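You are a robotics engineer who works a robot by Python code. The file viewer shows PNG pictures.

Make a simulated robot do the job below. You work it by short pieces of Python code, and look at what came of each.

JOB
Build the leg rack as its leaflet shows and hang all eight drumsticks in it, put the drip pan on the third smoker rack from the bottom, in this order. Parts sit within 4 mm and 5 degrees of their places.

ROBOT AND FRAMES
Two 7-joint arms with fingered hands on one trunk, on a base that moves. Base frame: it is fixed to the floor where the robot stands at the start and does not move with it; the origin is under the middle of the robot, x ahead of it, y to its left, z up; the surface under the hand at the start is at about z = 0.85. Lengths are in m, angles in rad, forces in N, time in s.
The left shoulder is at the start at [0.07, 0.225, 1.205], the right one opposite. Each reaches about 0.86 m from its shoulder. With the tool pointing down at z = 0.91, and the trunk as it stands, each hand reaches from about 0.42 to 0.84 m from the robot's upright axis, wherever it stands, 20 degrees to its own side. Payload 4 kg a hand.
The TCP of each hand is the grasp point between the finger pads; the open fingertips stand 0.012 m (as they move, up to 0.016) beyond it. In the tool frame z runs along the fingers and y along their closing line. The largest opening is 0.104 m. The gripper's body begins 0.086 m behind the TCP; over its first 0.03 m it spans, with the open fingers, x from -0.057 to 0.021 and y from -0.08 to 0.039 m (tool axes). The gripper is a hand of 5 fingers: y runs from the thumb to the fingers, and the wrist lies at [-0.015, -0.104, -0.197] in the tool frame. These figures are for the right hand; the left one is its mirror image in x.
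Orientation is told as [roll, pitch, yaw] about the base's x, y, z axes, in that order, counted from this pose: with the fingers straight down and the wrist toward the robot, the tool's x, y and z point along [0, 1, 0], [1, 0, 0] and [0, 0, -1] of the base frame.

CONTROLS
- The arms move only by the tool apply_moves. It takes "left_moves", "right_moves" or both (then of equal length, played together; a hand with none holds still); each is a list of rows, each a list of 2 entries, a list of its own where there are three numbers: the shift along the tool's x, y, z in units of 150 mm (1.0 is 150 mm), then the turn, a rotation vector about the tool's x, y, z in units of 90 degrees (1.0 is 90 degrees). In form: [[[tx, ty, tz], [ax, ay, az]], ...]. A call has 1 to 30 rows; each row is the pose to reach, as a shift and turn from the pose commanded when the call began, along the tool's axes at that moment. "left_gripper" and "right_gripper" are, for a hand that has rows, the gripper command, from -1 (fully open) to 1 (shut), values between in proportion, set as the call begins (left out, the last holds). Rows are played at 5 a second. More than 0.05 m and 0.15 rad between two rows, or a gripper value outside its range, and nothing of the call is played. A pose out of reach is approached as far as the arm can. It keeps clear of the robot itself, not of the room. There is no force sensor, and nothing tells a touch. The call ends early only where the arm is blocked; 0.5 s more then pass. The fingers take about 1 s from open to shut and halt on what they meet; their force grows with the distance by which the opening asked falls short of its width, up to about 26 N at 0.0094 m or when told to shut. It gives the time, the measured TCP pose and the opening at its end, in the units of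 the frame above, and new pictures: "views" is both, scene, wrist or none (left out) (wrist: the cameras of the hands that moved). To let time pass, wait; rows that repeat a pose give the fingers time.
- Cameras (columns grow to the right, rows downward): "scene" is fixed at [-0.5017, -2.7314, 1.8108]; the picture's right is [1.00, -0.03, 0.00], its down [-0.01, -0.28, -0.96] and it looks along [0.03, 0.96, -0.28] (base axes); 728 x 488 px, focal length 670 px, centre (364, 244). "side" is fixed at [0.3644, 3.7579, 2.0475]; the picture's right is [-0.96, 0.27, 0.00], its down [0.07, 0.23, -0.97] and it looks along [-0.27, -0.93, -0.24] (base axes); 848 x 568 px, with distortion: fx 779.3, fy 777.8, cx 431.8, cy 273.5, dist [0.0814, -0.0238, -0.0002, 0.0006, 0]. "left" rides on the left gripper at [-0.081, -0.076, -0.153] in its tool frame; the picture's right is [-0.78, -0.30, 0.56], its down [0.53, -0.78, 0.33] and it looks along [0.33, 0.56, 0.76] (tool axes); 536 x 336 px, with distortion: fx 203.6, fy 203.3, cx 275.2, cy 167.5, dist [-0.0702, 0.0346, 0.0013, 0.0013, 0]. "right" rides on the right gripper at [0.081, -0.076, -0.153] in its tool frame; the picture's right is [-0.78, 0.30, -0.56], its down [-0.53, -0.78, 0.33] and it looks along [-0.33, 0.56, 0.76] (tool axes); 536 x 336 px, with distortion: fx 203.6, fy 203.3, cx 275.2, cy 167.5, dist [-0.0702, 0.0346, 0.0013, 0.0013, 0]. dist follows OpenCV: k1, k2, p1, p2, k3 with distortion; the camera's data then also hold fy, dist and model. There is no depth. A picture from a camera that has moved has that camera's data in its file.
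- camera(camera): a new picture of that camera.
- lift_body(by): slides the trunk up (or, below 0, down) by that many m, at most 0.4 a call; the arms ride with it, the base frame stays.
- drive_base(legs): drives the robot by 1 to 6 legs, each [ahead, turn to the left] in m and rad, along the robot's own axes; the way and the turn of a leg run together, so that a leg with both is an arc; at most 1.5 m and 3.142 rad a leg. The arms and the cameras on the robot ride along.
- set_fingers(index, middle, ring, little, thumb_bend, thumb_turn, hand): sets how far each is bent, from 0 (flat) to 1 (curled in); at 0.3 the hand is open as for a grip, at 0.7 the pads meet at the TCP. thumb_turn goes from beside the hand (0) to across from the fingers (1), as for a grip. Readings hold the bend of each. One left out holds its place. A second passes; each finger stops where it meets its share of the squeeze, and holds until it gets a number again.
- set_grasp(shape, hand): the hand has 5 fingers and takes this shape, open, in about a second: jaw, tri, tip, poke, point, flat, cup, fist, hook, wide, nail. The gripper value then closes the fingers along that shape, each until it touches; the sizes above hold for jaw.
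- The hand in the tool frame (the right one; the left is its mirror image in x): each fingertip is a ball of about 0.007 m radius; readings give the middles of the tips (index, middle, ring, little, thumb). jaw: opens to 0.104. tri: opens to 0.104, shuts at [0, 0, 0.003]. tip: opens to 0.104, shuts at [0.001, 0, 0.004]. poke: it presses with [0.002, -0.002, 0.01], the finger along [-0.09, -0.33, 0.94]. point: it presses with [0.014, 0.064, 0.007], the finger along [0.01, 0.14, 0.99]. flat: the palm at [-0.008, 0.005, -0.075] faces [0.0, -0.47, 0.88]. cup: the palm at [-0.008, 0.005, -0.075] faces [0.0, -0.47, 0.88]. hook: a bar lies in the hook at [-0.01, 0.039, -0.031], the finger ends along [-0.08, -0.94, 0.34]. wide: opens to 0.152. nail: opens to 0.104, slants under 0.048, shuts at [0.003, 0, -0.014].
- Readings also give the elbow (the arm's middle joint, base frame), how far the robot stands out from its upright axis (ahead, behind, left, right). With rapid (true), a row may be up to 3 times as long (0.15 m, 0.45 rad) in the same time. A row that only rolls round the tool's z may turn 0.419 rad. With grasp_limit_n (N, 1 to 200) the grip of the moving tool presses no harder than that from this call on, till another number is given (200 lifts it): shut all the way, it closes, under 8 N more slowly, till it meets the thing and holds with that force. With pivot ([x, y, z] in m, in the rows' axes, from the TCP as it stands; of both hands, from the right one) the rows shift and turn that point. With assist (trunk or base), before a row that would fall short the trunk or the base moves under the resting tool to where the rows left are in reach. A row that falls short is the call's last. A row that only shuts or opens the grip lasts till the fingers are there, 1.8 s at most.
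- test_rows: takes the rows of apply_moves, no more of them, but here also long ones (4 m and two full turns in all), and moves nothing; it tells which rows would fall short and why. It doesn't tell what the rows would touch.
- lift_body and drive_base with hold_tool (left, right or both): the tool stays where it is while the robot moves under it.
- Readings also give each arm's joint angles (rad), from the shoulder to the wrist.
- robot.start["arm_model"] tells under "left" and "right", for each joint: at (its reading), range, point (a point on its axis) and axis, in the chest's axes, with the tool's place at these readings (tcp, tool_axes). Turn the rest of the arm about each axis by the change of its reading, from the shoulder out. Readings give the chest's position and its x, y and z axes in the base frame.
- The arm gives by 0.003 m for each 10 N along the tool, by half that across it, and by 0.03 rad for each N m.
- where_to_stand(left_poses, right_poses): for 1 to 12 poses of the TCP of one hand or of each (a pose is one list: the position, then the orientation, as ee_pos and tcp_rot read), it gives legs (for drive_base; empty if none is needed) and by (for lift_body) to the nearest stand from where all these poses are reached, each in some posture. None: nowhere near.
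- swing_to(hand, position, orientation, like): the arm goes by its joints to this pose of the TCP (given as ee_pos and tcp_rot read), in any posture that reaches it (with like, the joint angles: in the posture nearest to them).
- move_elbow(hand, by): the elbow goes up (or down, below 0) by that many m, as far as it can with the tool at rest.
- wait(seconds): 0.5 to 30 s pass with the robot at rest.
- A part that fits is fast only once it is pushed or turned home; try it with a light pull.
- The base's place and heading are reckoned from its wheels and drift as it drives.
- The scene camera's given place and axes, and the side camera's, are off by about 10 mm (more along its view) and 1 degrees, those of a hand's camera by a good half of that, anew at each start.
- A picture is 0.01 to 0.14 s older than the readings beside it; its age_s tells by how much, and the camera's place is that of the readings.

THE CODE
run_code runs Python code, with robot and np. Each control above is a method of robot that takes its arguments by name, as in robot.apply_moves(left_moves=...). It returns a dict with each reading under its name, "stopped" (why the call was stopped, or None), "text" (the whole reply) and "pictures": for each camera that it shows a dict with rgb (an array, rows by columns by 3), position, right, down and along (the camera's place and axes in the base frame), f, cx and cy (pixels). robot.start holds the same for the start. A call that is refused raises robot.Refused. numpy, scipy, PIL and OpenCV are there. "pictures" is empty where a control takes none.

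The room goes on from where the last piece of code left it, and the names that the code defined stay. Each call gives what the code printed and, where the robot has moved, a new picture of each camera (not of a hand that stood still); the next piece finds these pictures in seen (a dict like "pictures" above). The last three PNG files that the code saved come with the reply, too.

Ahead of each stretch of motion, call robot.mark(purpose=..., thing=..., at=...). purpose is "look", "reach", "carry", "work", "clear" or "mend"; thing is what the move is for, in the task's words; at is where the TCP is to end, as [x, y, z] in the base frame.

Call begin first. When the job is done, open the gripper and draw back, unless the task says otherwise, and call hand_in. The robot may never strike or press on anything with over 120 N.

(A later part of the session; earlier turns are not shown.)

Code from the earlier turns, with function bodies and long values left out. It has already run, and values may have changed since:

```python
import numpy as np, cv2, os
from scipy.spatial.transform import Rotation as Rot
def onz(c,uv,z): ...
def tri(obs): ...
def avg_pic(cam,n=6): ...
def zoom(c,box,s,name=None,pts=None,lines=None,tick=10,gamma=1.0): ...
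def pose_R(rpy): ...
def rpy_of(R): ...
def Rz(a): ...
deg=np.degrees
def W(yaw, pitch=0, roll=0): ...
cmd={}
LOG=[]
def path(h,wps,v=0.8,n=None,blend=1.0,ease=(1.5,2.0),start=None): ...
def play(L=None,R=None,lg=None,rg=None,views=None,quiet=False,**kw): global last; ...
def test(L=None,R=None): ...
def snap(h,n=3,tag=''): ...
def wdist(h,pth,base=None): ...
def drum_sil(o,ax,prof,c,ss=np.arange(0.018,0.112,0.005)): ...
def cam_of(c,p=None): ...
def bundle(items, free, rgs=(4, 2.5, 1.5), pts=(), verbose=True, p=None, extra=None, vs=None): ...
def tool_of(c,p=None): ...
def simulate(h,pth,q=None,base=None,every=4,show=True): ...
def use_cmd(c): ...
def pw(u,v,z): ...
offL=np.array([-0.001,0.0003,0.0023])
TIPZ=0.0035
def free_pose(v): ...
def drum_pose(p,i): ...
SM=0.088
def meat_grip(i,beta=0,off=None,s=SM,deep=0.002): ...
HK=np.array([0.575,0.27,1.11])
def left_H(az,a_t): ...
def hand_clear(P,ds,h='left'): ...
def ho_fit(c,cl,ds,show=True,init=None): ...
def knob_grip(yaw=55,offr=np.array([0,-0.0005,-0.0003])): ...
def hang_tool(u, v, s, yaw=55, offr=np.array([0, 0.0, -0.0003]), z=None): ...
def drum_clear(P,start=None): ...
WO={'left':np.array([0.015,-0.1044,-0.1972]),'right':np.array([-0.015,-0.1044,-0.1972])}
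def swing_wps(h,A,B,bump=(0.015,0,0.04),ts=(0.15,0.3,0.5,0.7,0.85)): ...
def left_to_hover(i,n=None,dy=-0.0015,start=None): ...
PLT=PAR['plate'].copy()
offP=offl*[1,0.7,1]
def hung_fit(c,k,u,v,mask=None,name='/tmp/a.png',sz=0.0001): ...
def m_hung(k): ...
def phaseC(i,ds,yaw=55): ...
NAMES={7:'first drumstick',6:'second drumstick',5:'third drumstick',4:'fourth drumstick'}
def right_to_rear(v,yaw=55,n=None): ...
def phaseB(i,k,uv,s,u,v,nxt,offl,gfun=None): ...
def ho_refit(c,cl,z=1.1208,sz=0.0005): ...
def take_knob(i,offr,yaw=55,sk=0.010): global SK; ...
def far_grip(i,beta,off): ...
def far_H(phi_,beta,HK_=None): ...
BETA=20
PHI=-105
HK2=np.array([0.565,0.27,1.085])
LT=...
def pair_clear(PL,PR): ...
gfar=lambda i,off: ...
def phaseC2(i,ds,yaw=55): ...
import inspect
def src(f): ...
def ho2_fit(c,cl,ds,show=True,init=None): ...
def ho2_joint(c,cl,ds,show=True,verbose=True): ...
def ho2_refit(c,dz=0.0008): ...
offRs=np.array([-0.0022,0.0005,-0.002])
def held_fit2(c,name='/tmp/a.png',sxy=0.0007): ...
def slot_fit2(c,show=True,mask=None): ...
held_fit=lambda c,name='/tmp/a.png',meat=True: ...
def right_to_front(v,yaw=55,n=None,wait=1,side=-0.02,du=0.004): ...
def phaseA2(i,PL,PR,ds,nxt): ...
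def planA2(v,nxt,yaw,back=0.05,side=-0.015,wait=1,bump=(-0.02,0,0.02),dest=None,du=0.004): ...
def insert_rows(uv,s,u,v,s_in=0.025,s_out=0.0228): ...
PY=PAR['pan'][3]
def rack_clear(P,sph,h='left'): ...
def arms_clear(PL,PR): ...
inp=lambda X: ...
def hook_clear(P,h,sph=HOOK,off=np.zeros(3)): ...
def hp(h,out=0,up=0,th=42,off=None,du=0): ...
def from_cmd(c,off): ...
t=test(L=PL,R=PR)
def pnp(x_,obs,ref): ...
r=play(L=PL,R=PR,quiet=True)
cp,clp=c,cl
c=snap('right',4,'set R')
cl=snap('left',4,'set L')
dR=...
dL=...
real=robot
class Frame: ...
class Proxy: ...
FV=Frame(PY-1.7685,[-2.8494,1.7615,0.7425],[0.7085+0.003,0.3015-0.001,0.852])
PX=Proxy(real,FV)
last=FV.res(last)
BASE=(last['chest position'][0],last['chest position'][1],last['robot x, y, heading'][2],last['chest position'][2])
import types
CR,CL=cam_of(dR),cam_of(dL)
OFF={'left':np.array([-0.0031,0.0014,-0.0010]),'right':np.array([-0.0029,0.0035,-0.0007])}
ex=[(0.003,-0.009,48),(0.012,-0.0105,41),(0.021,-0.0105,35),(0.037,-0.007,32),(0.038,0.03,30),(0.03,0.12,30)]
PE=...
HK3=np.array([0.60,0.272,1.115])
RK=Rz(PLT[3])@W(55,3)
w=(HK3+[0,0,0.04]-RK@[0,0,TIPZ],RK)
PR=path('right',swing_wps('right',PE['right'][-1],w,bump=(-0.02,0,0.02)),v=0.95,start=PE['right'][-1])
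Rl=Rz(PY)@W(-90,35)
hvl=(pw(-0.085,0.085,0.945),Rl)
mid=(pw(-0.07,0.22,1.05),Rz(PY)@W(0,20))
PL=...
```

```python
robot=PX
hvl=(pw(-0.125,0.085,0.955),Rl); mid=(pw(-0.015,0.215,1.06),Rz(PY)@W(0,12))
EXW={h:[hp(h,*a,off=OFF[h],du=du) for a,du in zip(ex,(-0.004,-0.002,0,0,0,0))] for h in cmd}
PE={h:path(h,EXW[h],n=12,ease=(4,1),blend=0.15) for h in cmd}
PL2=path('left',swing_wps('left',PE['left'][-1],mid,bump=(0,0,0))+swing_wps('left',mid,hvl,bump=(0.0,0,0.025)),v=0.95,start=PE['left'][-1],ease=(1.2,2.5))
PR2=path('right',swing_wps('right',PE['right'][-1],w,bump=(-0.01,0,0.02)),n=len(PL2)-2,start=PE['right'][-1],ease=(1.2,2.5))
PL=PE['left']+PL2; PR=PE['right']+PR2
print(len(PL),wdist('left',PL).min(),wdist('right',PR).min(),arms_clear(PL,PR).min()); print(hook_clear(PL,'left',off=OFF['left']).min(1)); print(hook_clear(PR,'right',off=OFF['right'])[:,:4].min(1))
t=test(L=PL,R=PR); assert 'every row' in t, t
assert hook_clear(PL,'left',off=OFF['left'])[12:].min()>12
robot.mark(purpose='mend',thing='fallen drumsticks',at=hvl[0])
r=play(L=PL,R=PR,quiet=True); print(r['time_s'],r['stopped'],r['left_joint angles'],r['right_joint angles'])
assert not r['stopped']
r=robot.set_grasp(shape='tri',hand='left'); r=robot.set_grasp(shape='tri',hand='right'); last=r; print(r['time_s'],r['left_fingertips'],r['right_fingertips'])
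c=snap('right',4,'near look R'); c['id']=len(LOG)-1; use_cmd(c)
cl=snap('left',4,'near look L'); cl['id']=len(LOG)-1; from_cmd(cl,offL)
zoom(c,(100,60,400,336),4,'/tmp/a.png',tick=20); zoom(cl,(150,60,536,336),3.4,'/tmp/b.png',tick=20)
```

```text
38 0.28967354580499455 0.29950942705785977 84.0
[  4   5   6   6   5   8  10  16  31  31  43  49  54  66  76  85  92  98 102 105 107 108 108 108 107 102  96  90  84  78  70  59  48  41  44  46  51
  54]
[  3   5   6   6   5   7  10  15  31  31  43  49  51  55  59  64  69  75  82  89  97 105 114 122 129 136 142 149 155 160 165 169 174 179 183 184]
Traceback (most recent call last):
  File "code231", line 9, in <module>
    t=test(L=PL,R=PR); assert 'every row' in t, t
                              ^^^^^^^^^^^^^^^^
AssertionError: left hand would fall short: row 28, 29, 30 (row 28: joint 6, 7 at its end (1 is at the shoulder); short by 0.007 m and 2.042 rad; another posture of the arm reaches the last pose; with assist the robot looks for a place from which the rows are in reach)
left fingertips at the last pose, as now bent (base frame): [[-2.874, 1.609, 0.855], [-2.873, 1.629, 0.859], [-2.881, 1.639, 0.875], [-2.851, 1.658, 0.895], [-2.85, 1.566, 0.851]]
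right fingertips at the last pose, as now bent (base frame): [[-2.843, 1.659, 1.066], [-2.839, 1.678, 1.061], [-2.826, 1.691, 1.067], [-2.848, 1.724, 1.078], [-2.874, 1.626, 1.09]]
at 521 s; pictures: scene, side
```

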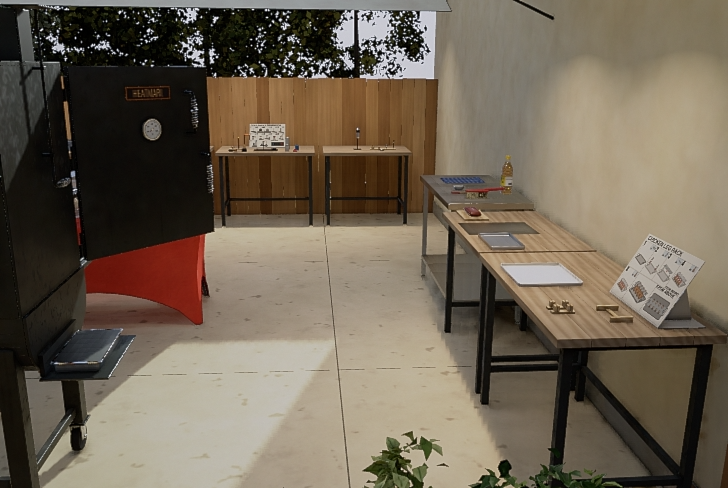

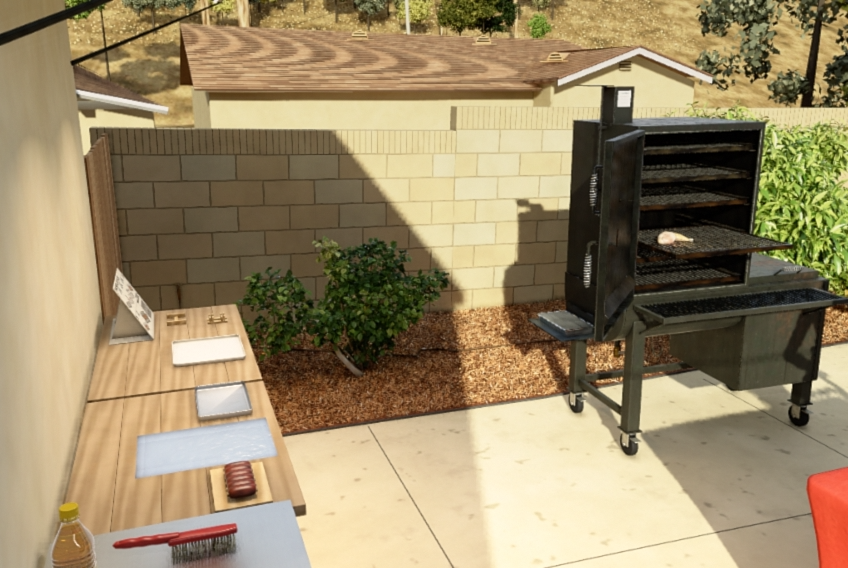

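```python
robot=PX
robot=PX
for c in ['scene','side','left','right']:
    r=real.camera(camera=c)
    from PIL import Image
    im=Image.fromarray(r['pictures'][c]['rgb'])
    globals()['im_'+c]=im
S_=Image.new('RGB',(1072+0,336))
S_.paste(im_left,(0,0));S_.paste(im_right,(536,0))
S_=S_.resize((2144,672),Image.LANCZOS); S_.save('hands.png')
im_scene.resize((1456,976),Image.LANCZOS).save('sc.png')
im_side.resize((1696,1136),Image.LANCZOS).save('sd.png')
print(len(PL2),len(PR2),{h:len(PE[h]) for h in PE})
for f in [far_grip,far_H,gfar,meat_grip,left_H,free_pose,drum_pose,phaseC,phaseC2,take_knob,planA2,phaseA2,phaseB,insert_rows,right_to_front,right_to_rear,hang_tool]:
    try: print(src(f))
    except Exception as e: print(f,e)
```

```text
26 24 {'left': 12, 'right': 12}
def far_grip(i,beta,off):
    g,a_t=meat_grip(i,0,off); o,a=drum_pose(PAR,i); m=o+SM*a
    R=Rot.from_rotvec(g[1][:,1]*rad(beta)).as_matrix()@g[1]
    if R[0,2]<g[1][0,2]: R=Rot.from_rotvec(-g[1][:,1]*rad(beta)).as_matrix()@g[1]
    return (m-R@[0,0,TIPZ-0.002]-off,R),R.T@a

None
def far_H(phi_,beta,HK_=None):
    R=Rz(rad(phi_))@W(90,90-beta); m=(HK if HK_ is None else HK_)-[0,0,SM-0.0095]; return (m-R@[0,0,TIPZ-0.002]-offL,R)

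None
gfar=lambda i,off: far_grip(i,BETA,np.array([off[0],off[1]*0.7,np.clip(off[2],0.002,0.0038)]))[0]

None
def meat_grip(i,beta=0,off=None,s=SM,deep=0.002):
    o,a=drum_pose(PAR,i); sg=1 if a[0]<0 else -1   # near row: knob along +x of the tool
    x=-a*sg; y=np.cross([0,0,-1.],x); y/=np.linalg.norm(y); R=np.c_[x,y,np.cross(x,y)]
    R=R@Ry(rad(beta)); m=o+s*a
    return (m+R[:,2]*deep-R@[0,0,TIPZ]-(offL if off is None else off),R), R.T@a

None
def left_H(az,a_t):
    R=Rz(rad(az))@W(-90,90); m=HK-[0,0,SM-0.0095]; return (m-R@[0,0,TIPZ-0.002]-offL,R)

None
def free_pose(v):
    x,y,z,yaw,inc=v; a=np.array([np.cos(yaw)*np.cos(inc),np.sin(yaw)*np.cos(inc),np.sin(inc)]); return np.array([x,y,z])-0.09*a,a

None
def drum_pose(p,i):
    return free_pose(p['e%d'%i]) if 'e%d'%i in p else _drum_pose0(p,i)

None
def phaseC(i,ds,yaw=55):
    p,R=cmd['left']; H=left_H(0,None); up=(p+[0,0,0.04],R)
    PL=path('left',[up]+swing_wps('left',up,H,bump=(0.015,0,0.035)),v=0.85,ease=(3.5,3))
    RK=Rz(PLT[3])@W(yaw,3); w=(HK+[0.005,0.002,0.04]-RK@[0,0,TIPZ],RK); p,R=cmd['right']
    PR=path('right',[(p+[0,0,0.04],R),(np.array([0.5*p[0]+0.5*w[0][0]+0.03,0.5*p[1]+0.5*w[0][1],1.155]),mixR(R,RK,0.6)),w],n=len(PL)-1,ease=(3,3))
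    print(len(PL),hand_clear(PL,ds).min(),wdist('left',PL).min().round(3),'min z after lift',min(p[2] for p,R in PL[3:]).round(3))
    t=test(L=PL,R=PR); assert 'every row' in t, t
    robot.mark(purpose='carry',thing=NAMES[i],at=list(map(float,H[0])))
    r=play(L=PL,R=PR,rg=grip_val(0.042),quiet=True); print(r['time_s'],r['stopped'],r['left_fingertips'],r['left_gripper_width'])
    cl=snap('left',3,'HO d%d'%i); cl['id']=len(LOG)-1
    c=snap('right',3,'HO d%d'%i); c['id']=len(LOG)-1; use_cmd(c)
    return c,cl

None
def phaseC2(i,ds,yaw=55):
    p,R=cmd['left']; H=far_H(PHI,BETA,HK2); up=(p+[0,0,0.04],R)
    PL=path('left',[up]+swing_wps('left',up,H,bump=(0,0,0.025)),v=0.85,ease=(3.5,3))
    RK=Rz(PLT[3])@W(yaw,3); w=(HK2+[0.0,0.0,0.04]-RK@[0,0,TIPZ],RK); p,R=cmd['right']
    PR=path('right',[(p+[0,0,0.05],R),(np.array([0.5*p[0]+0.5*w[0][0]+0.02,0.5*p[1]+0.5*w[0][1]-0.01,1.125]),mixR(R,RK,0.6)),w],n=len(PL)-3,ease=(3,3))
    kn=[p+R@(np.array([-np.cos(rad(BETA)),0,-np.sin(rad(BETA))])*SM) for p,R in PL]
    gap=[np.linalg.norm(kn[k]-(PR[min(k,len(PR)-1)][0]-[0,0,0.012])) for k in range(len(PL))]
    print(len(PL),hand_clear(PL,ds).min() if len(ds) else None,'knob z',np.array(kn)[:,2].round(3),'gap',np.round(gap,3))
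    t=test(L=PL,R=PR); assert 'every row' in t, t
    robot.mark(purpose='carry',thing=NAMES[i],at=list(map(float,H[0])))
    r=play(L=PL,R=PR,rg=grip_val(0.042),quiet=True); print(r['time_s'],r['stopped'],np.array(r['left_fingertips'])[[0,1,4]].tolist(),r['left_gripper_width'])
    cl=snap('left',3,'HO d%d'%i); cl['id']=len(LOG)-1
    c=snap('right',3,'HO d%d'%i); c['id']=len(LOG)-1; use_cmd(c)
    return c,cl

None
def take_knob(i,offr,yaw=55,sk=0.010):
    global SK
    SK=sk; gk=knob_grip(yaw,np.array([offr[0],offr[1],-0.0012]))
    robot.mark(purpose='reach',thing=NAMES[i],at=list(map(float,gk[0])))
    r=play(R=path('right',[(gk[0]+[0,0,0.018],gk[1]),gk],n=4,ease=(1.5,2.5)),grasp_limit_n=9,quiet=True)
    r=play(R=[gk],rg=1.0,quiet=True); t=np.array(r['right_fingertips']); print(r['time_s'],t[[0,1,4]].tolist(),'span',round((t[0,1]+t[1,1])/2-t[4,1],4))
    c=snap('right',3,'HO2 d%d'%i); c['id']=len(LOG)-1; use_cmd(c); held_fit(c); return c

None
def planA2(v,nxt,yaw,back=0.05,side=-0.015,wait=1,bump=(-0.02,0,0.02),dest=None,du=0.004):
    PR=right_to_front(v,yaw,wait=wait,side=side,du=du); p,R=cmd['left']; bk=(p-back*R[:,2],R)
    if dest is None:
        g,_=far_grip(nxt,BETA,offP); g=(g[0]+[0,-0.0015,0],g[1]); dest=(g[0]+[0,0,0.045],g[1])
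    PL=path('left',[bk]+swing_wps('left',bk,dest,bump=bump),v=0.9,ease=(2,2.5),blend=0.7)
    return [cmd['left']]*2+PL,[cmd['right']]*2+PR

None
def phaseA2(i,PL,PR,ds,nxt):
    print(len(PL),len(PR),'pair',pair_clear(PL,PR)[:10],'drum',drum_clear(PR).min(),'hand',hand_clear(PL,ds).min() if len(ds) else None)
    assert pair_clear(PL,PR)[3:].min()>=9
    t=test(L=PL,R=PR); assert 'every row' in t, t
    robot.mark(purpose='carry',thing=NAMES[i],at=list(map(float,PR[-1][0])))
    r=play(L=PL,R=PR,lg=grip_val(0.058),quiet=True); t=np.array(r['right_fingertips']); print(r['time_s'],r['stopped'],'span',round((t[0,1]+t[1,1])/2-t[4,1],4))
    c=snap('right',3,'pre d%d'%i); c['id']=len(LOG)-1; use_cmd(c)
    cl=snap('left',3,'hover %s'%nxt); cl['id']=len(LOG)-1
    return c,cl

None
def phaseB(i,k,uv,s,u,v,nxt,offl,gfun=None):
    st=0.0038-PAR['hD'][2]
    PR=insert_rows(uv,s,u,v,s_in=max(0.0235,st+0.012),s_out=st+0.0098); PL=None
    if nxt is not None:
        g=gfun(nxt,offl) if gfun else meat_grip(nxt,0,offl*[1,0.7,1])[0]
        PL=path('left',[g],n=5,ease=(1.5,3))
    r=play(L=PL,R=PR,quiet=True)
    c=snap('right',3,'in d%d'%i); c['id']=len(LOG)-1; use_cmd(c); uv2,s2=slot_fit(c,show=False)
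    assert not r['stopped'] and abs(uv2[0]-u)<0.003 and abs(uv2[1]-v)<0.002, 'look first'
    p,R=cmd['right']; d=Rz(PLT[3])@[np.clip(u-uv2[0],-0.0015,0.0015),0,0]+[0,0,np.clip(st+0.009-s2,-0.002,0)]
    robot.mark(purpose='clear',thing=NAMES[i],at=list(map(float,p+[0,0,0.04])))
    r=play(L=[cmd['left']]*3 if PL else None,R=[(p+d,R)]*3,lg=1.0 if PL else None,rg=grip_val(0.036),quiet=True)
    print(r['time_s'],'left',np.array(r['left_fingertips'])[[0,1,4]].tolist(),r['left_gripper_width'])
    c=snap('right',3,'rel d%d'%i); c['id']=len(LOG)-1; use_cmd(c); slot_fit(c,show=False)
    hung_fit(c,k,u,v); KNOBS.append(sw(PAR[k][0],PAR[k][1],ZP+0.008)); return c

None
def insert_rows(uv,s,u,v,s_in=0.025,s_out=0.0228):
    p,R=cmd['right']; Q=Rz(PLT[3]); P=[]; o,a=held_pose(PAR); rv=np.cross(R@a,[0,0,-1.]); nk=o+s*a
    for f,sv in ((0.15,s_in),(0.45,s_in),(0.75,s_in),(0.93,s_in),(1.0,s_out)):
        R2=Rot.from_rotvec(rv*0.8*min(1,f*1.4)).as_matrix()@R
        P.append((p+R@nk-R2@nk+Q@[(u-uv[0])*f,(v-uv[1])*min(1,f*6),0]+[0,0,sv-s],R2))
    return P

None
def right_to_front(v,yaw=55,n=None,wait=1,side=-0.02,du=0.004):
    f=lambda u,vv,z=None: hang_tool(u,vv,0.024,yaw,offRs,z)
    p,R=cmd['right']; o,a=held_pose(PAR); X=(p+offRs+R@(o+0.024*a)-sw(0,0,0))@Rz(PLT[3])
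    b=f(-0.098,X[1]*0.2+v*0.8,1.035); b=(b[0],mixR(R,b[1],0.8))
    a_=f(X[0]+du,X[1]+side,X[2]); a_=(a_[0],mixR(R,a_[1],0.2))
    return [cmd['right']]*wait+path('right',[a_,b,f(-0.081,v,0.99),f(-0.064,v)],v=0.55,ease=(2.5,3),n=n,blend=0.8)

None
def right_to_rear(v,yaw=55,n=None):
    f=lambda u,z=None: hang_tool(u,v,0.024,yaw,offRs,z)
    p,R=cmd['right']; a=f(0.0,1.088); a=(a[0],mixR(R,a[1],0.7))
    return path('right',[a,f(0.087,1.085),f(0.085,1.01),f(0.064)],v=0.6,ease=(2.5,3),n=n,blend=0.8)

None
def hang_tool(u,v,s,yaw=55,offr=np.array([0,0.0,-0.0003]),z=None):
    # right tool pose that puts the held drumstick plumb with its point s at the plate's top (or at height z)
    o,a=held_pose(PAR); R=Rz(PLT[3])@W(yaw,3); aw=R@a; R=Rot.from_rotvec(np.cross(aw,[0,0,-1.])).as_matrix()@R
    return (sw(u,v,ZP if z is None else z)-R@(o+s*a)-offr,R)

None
at 521 s; pictures: sc.png, sd.png
```

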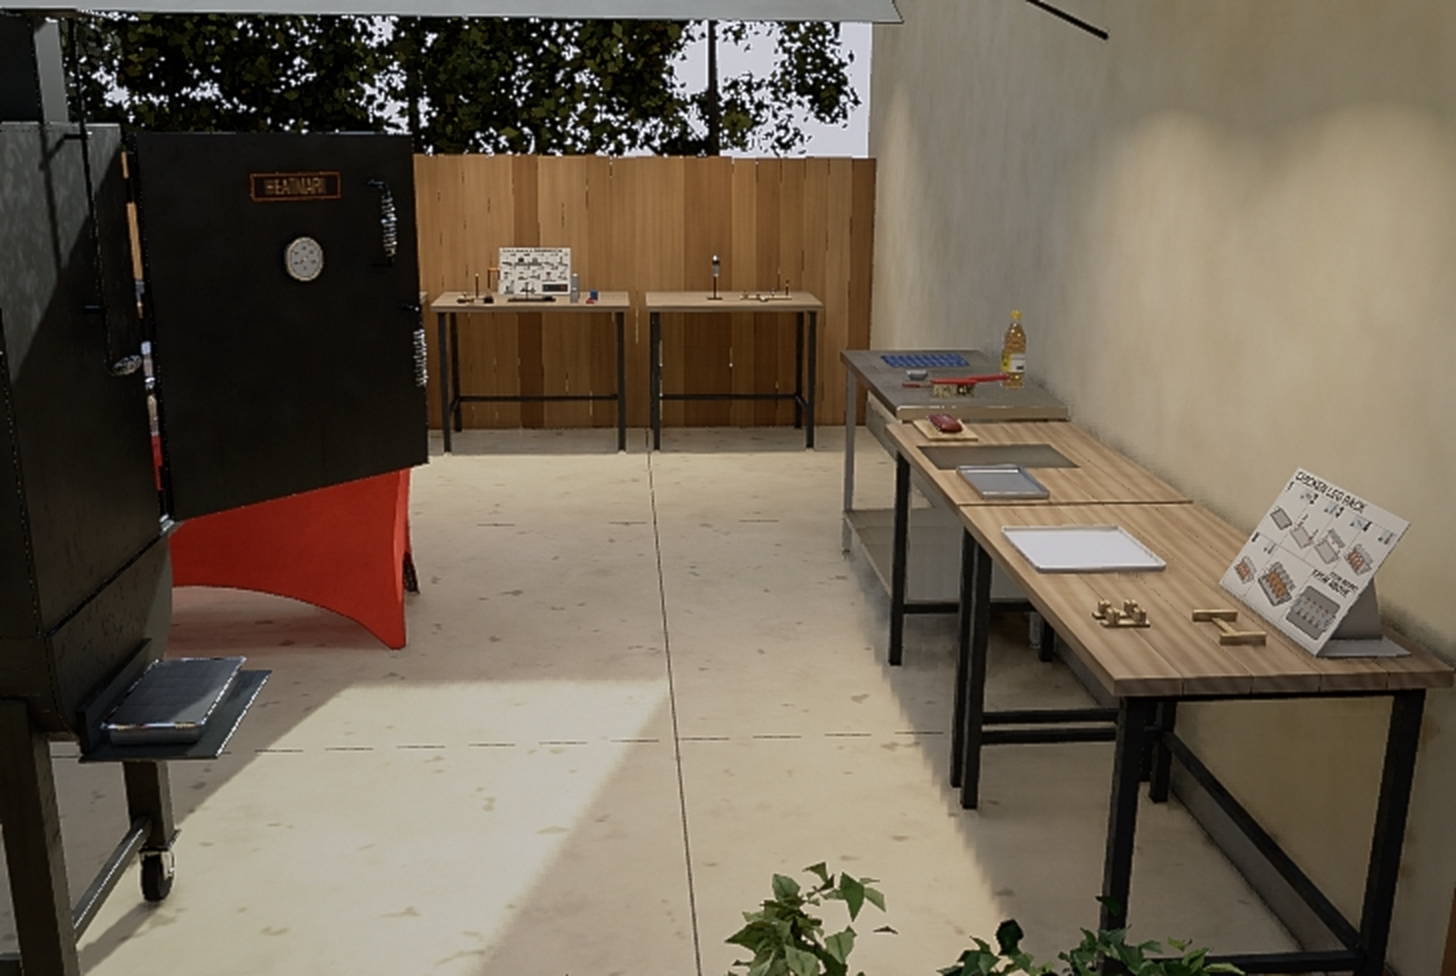

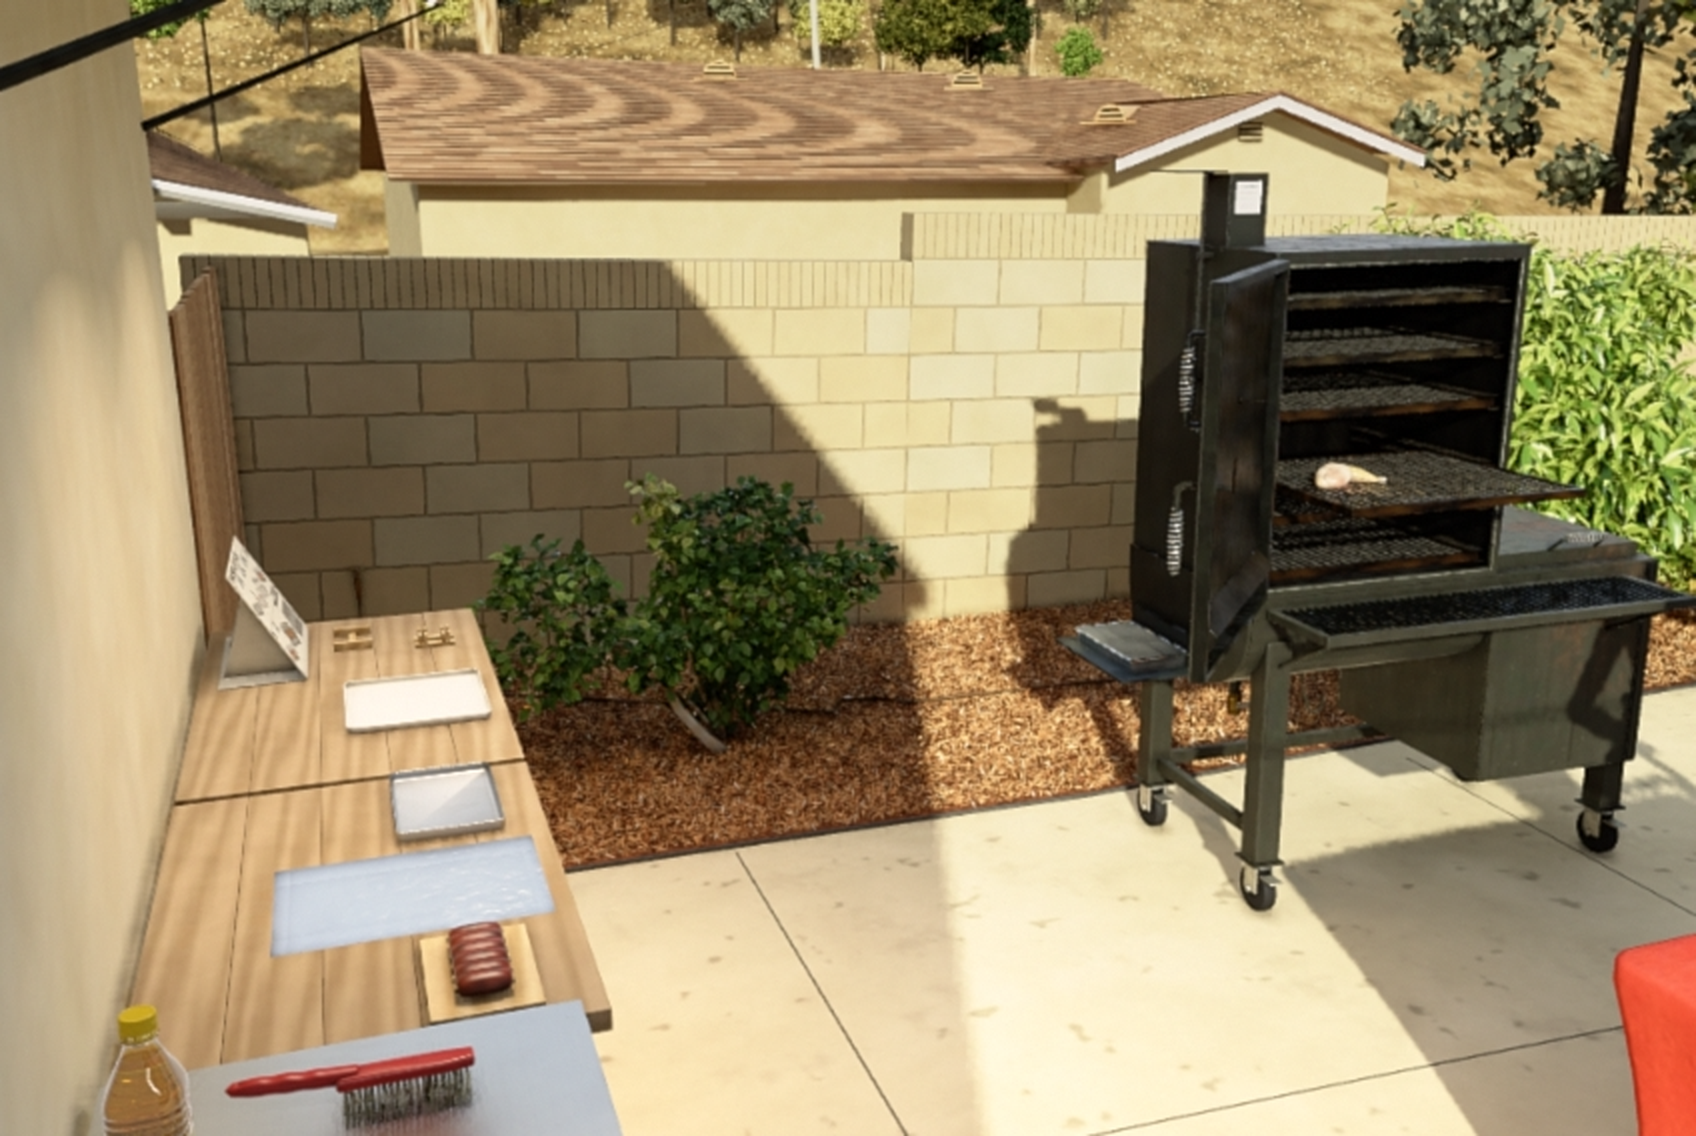

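```python
robot=PX
S_.save('hands2.png')
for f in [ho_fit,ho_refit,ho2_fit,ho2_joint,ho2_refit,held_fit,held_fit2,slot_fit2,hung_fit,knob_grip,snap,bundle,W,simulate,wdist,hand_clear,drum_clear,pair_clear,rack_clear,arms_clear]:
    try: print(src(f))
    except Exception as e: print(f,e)
print(HK,HK2,SM,TIPZ,BETA,PHI,offL,offP,offRs,OFF,PLT,WO)
```

```text
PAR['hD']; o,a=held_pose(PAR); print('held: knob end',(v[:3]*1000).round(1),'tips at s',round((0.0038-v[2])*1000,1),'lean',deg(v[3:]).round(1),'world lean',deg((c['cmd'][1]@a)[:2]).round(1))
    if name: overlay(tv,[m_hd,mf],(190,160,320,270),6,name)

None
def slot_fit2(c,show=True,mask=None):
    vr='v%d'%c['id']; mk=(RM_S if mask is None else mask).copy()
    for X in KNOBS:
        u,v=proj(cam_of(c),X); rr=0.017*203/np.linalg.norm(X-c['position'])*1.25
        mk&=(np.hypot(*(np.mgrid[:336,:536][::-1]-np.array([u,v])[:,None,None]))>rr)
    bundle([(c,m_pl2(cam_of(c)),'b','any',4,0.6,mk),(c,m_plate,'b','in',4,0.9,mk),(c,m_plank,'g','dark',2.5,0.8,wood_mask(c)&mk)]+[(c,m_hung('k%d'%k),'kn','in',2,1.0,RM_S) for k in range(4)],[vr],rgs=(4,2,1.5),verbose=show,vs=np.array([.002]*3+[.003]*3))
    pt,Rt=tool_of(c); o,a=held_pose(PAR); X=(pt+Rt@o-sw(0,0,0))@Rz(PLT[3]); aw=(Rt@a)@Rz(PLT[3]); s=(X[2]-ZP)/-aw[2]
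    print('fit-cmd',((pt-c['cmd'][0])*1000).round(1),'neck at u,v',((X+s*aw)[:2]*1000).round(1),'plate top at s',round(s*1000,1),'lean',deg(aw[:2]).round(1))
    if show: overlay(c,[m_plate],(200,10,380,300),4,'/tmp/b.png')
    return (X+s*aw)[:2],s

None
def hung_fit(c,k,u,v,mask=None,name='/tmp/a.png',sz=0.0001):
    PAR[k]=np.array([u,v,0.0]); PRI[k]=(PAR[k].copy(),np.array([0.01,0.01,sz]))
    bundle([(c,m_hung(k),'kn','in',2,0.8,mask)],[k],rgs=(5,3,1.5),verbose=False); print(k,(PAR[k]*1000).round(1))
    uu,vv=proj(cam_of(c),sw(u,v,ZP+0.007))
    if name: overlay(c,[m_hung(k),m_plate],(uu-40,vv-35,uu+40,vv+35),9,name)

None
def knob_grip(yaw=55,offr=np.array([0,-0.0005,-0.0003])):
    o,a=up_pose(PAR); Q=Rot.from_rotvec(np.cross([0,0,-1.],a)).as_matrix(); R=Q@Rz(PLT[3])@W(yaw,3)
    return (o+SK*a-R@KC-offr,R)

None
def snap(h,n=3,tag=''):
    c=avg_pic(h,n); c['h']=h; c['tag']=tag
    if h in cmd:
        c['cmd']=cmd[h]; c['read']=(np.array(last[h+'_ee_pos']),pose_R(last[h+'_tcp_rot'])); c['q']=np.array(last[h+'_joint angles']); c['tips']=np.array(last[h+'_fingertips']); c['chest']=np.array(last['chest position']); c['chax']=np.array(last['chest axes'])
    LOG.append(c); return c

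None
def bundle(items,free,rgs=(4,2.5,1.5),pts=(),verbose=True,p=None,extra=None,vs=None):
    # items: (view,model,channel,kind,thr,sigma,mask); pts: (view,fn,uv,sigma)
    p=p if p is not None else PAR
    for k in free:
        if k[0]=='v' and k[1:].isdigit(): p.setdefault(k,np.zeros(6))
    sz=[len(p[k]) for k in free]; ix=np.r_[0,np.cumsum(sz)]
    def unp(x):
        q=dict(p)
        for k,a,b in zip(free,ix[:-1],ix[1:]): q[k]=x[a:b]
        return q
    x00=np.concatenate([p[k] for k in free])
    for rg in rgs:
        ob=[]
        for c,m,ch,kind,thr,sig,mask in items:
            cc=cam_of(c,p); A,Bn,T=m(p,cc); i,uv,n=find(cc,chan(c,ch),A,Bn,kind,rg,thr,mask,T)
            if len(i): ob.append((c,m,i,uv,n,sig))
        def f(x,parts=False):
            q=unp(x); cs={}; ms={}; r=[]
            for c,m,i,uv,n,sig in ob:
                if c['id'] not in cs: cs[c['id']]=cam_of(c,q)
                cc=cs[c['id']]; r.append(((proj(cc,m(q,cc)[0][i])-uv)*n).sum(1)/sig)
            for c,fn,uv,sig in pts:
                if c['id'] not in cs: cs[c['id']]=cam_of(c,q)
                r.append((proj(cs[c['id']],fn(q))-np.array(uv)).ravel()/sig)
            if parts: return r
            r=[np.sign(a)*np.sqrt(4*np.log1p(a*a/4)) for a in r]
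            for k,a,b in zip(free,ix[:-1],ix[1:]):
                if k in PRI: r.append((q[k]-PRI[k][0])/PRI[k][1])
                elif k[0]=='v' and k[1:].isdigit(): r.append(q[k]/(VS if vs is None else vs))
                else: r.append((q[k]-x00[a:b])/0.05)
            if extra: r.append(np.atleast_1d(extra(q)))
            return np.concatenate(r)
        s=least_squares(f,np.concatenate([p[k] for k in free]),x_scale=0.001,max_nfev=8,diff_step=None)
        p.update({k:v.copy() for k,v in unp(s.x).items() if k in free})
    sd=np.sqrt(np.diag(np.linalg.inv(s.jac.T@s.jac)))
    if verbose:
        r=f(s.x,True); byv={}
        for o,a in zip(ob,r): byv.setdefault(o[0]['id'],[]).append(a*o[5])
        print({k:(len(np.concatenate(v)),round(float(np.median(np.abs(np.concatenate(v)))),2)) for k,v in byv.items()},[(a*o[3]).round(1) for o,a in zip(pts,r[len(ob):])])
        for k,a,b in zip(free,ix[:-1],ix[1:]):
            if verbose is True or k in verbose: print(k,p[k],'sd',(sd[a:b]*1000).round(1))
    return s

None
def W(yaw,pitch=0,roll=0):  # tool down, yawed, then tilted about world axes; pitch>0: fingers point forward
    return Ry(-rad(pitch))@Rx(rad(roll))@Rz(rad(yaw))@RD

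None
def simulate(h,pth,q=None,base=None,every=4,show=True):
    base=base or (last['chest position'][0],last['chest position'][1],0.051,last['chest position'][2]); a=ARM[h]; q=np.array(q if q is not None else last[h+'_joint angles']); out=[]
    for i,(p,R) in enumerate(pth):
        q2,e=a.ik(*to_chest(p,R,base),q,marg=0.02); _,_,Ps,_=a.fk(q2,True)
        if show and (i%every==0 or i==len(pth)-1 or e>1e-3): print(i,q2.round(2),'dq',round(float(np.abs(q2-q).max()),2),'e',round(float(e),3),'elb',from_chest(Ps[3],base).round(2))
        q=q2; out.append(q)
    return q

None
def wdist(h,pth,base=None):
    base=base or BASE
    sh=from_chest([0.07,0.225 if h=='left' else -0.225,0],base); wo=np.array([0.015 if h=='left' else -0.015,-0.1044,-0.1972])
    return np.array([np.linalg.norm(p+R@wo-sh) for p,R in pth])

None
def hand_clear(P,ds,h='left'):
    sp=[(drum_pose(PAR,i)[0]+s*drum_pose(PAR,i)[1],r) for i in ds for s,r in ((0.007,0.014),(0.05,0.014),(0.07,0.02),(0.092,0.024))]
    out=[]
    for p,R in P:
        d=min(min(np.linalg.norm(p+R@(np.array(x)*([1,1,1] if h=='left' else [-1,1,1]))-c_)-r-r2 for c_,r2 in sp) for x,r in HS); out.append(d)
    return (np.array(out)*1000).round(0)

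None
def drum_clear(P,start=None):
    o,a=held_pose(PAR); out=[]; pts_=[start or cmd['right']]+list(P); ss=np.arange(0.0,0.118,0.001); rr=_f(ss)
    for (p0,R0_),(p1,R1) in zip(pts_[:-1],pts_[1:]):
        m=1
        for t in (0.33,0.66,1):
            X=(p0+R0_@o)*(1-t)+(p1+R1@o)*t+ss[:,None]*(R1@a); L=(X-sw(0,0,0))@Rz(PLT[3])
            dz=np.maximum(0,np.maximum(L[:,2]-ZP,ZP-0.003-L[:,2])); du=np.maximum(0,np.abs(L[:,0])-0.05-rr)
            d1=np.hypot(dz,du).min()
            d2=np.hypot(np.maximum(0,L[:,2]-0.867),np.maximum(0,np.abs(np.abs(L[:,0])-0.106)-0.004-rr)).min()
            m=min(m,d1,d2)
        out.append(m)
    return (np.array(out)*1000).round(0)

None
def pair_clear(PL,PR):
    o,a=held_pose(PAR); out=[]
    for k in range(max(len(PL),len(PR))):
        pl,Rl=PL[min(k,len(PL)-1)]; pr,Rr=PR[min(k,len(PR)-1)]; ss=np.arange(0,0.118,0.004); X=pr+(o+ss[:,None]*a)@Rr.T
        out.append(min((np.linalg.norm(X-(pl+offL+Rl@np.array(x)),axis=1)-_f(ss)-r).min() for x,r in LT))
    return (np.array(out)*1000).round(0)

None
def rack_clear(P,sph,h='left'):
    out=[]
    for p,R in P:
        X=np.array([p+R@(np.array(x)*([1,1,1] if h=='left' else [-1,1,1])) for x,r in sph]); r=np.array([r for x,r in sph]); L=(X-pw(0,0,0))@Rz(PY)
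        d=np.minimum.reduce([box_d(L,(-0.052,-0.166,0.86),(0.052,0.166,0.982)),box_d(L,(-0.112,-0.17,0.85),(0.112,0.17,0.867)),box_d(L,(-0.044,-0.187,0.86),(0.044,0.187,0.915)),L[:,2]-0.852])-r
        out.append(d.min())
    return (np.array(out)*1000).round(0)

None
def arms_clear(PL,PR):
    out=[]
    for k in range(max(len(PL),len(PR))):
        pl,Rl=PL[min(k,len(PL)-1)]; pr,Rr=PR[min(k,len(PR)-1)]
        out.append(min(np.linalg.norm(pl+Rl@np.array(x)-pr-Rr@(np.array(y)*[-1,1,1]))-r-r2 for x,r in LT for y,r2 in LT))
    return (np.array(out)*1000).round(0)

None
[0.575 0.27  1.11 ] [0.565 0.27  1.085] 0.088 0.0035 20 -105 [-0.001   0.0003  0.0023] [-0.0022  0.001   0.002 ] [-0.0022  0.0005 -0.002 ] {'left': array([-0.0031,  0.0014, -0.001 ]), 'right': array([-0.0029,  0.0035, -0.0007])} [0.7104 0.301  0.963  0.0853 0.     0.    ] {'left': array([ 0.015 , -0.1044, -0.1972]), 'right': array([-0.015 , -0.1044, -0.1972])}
at 521 s; pictures: none, as the robot has not moved
```

```python
robot=PX
im_left.resize((1340,840),Image.LANCZOS).save('/tmp/a.png')
im_right.resize((1340,840),Image.LANCZOS).save('/tmp/b.png')
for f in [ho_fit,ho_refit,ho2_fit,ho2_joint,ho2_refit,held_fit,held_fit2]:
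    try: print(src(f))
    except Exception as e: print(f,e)
```

```text
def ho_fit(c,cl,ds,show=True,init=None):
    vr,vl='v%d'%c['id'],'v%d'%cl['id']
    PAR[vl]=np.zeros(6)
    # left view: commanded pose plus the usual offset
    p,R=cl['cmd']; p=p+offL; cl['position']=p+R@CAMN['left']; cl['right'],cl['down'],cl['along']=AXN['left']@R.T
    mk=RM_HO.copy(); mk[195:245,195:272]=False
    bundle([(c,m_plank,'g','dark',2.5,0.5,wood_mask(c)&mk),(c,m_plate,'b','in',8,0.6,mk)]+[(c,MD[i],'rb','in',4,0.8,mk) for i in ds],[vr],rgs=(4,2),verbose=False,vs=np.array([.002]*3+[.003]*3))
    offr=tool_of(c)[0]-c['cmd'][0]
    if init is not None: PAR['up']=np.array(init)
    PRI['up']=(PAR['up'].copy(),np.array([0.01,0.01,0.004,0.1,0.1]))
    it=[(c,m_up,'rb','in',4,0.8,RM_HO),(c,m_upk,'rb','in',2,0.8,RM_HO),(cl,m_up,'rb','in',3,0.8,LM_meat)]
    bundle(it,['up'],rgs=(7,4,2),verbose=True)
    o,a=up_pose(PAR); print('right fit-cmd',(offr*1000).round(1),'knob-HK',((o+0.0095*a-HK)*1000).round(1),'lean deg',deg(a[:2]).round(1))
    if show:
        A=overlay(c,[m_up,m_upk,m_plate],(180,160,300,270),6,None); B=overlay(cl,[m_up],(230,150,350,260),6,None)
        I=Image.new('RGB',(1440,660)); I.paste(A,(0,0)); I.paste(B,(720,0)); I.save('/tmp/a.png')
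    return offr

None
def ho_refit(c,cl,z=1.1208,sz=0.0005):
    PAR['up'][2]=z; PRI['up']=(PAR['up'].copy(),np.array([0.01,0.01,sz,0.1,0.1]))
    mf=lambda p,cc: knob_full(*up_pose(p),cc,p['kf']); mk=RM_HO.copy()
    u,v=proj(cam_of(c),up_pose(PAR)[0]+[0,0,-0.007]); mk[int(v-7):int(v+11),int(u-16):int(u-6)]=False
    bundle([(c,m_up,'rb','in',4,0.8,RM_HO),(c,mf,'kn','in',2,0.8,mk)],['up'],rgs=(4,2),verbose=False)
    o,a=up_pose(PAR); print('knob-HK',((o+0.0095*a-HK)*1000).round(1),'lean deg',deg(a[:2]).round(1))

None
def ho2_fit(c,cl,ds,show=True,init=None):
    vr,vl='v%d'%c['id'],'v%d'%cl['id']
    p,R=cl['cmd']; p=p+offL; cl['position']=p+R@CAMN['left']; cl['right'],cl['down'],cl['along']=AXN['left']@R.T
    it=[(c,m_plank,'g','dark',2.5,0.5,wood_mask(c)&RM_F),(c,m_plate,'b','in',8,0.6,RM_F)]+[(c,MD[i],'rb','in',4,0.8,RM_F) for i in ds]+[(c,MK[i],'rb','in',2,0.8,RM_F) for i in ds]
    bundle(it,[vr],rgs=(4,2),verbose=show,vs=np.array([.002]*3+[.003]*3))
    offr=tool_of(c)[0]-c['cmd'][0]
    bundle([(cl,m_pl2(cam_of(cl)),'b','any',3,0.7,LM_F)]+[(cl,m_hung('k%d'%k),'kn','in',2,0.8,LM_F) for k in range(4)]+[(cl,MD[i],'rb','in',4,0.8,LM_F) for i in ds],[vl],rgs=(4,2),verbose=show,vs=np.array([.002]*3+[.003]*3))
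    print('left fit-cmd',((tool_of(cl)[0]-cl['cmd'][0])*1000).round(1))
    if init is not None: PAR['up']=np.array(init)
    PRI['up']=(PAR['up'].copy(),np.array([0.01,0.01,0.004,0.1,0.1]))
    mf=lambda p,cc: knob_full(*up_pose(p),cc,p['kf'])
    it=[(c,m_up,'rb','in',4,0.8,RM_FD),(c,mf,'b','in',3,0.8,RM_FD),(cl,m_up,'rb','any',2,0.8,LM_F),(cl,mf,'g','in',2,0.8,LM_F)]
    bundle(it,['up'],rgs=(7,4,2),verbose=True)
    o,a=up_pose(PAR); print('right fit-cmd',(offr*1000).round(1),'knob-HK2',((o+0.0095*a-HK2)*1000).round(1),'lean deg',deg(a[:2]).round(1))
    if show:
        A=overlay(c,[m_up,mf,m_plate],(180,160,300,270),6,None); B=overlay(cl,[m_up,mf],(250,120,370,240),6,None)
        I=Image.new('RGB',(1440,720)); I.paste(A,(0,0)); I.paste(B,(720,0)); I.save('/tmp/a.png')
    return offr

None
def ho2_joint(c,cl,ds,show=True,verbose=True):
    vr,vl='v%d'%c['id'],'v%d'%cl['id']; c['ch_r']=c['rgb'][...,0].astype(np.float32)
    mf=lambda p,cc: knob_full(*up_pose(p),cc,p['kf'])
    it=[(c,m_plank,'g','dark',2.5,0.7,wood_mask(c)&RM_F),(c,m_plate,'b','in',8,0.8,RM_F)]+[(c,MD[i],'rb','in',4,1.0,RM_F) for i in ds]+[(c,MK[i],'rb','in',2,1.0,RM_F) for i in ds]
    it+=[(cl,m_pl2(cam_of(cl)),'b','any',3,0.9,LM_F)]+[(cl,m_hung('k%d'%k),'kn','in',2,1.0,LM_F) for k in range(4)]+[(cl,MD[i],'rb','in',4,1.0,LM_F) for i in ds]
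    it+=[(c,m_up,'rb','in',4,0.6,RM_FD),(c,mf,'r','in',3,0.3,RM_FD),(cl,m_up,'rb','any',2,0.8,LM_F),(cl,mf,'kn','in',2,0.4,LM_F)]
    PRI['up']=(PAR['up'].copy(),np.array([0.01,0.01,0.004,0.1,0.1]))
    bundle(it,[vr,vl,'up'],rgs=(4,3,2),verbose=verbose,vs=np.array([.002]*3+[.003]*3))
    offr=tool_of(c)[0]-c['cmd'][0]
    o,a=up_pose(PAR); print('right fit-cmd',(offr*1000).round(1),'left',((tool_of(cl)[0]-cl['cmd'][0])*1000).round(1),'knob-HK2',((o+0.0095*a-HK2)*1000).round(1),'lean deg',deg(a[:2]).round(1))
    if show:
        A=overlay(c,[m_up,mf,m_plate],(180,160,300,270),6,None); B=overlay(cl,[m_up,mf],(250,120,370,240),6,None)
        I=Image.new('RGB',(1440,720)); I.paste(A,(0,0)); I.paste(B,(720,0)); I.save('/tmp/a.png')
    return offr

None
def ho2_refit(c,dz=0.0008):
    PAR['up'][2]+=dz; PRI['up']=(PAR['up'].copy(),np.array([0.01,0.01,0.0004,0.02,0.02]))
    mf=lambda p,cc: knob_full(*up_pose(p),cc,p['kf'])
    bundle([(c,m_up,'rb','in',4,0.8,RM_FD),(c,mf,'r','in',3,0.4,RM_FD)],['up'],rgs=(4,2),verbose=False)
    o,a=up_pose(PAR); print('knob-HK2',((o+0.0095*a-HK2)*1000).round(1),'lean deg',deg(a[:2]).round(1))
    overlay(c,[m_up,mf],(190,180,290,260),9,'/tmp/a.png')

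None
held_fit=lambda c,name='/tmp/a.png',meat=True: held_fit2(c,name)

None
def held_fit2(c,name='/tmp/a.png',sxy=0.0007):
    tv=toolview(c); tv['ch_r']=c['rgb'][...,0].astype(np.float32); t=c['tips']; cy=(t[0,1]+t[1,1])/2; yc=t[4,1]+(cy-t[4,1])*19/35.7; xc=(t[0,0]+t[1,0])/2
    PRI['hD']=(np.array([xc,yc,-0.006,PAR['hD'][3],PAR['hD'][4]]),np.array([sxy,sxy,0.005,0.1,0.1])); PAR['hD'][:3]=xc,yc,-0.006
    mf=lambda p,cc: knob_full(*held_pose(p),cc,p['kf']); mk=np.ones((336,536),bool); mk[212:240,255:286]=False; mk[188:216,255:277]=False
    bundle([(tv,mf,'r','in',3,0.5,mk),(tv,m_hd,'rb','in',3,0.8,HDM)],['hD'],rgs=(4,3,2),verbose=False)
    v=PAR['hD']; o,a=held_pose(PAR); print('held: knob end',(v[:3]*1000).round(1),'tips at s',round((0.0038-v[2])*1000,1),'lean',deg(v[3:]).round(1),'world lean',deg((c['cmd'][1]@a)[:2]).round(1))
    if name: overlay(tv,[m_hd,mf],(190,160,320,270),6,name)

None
at 521 s; pictures: a.png, b.png
```

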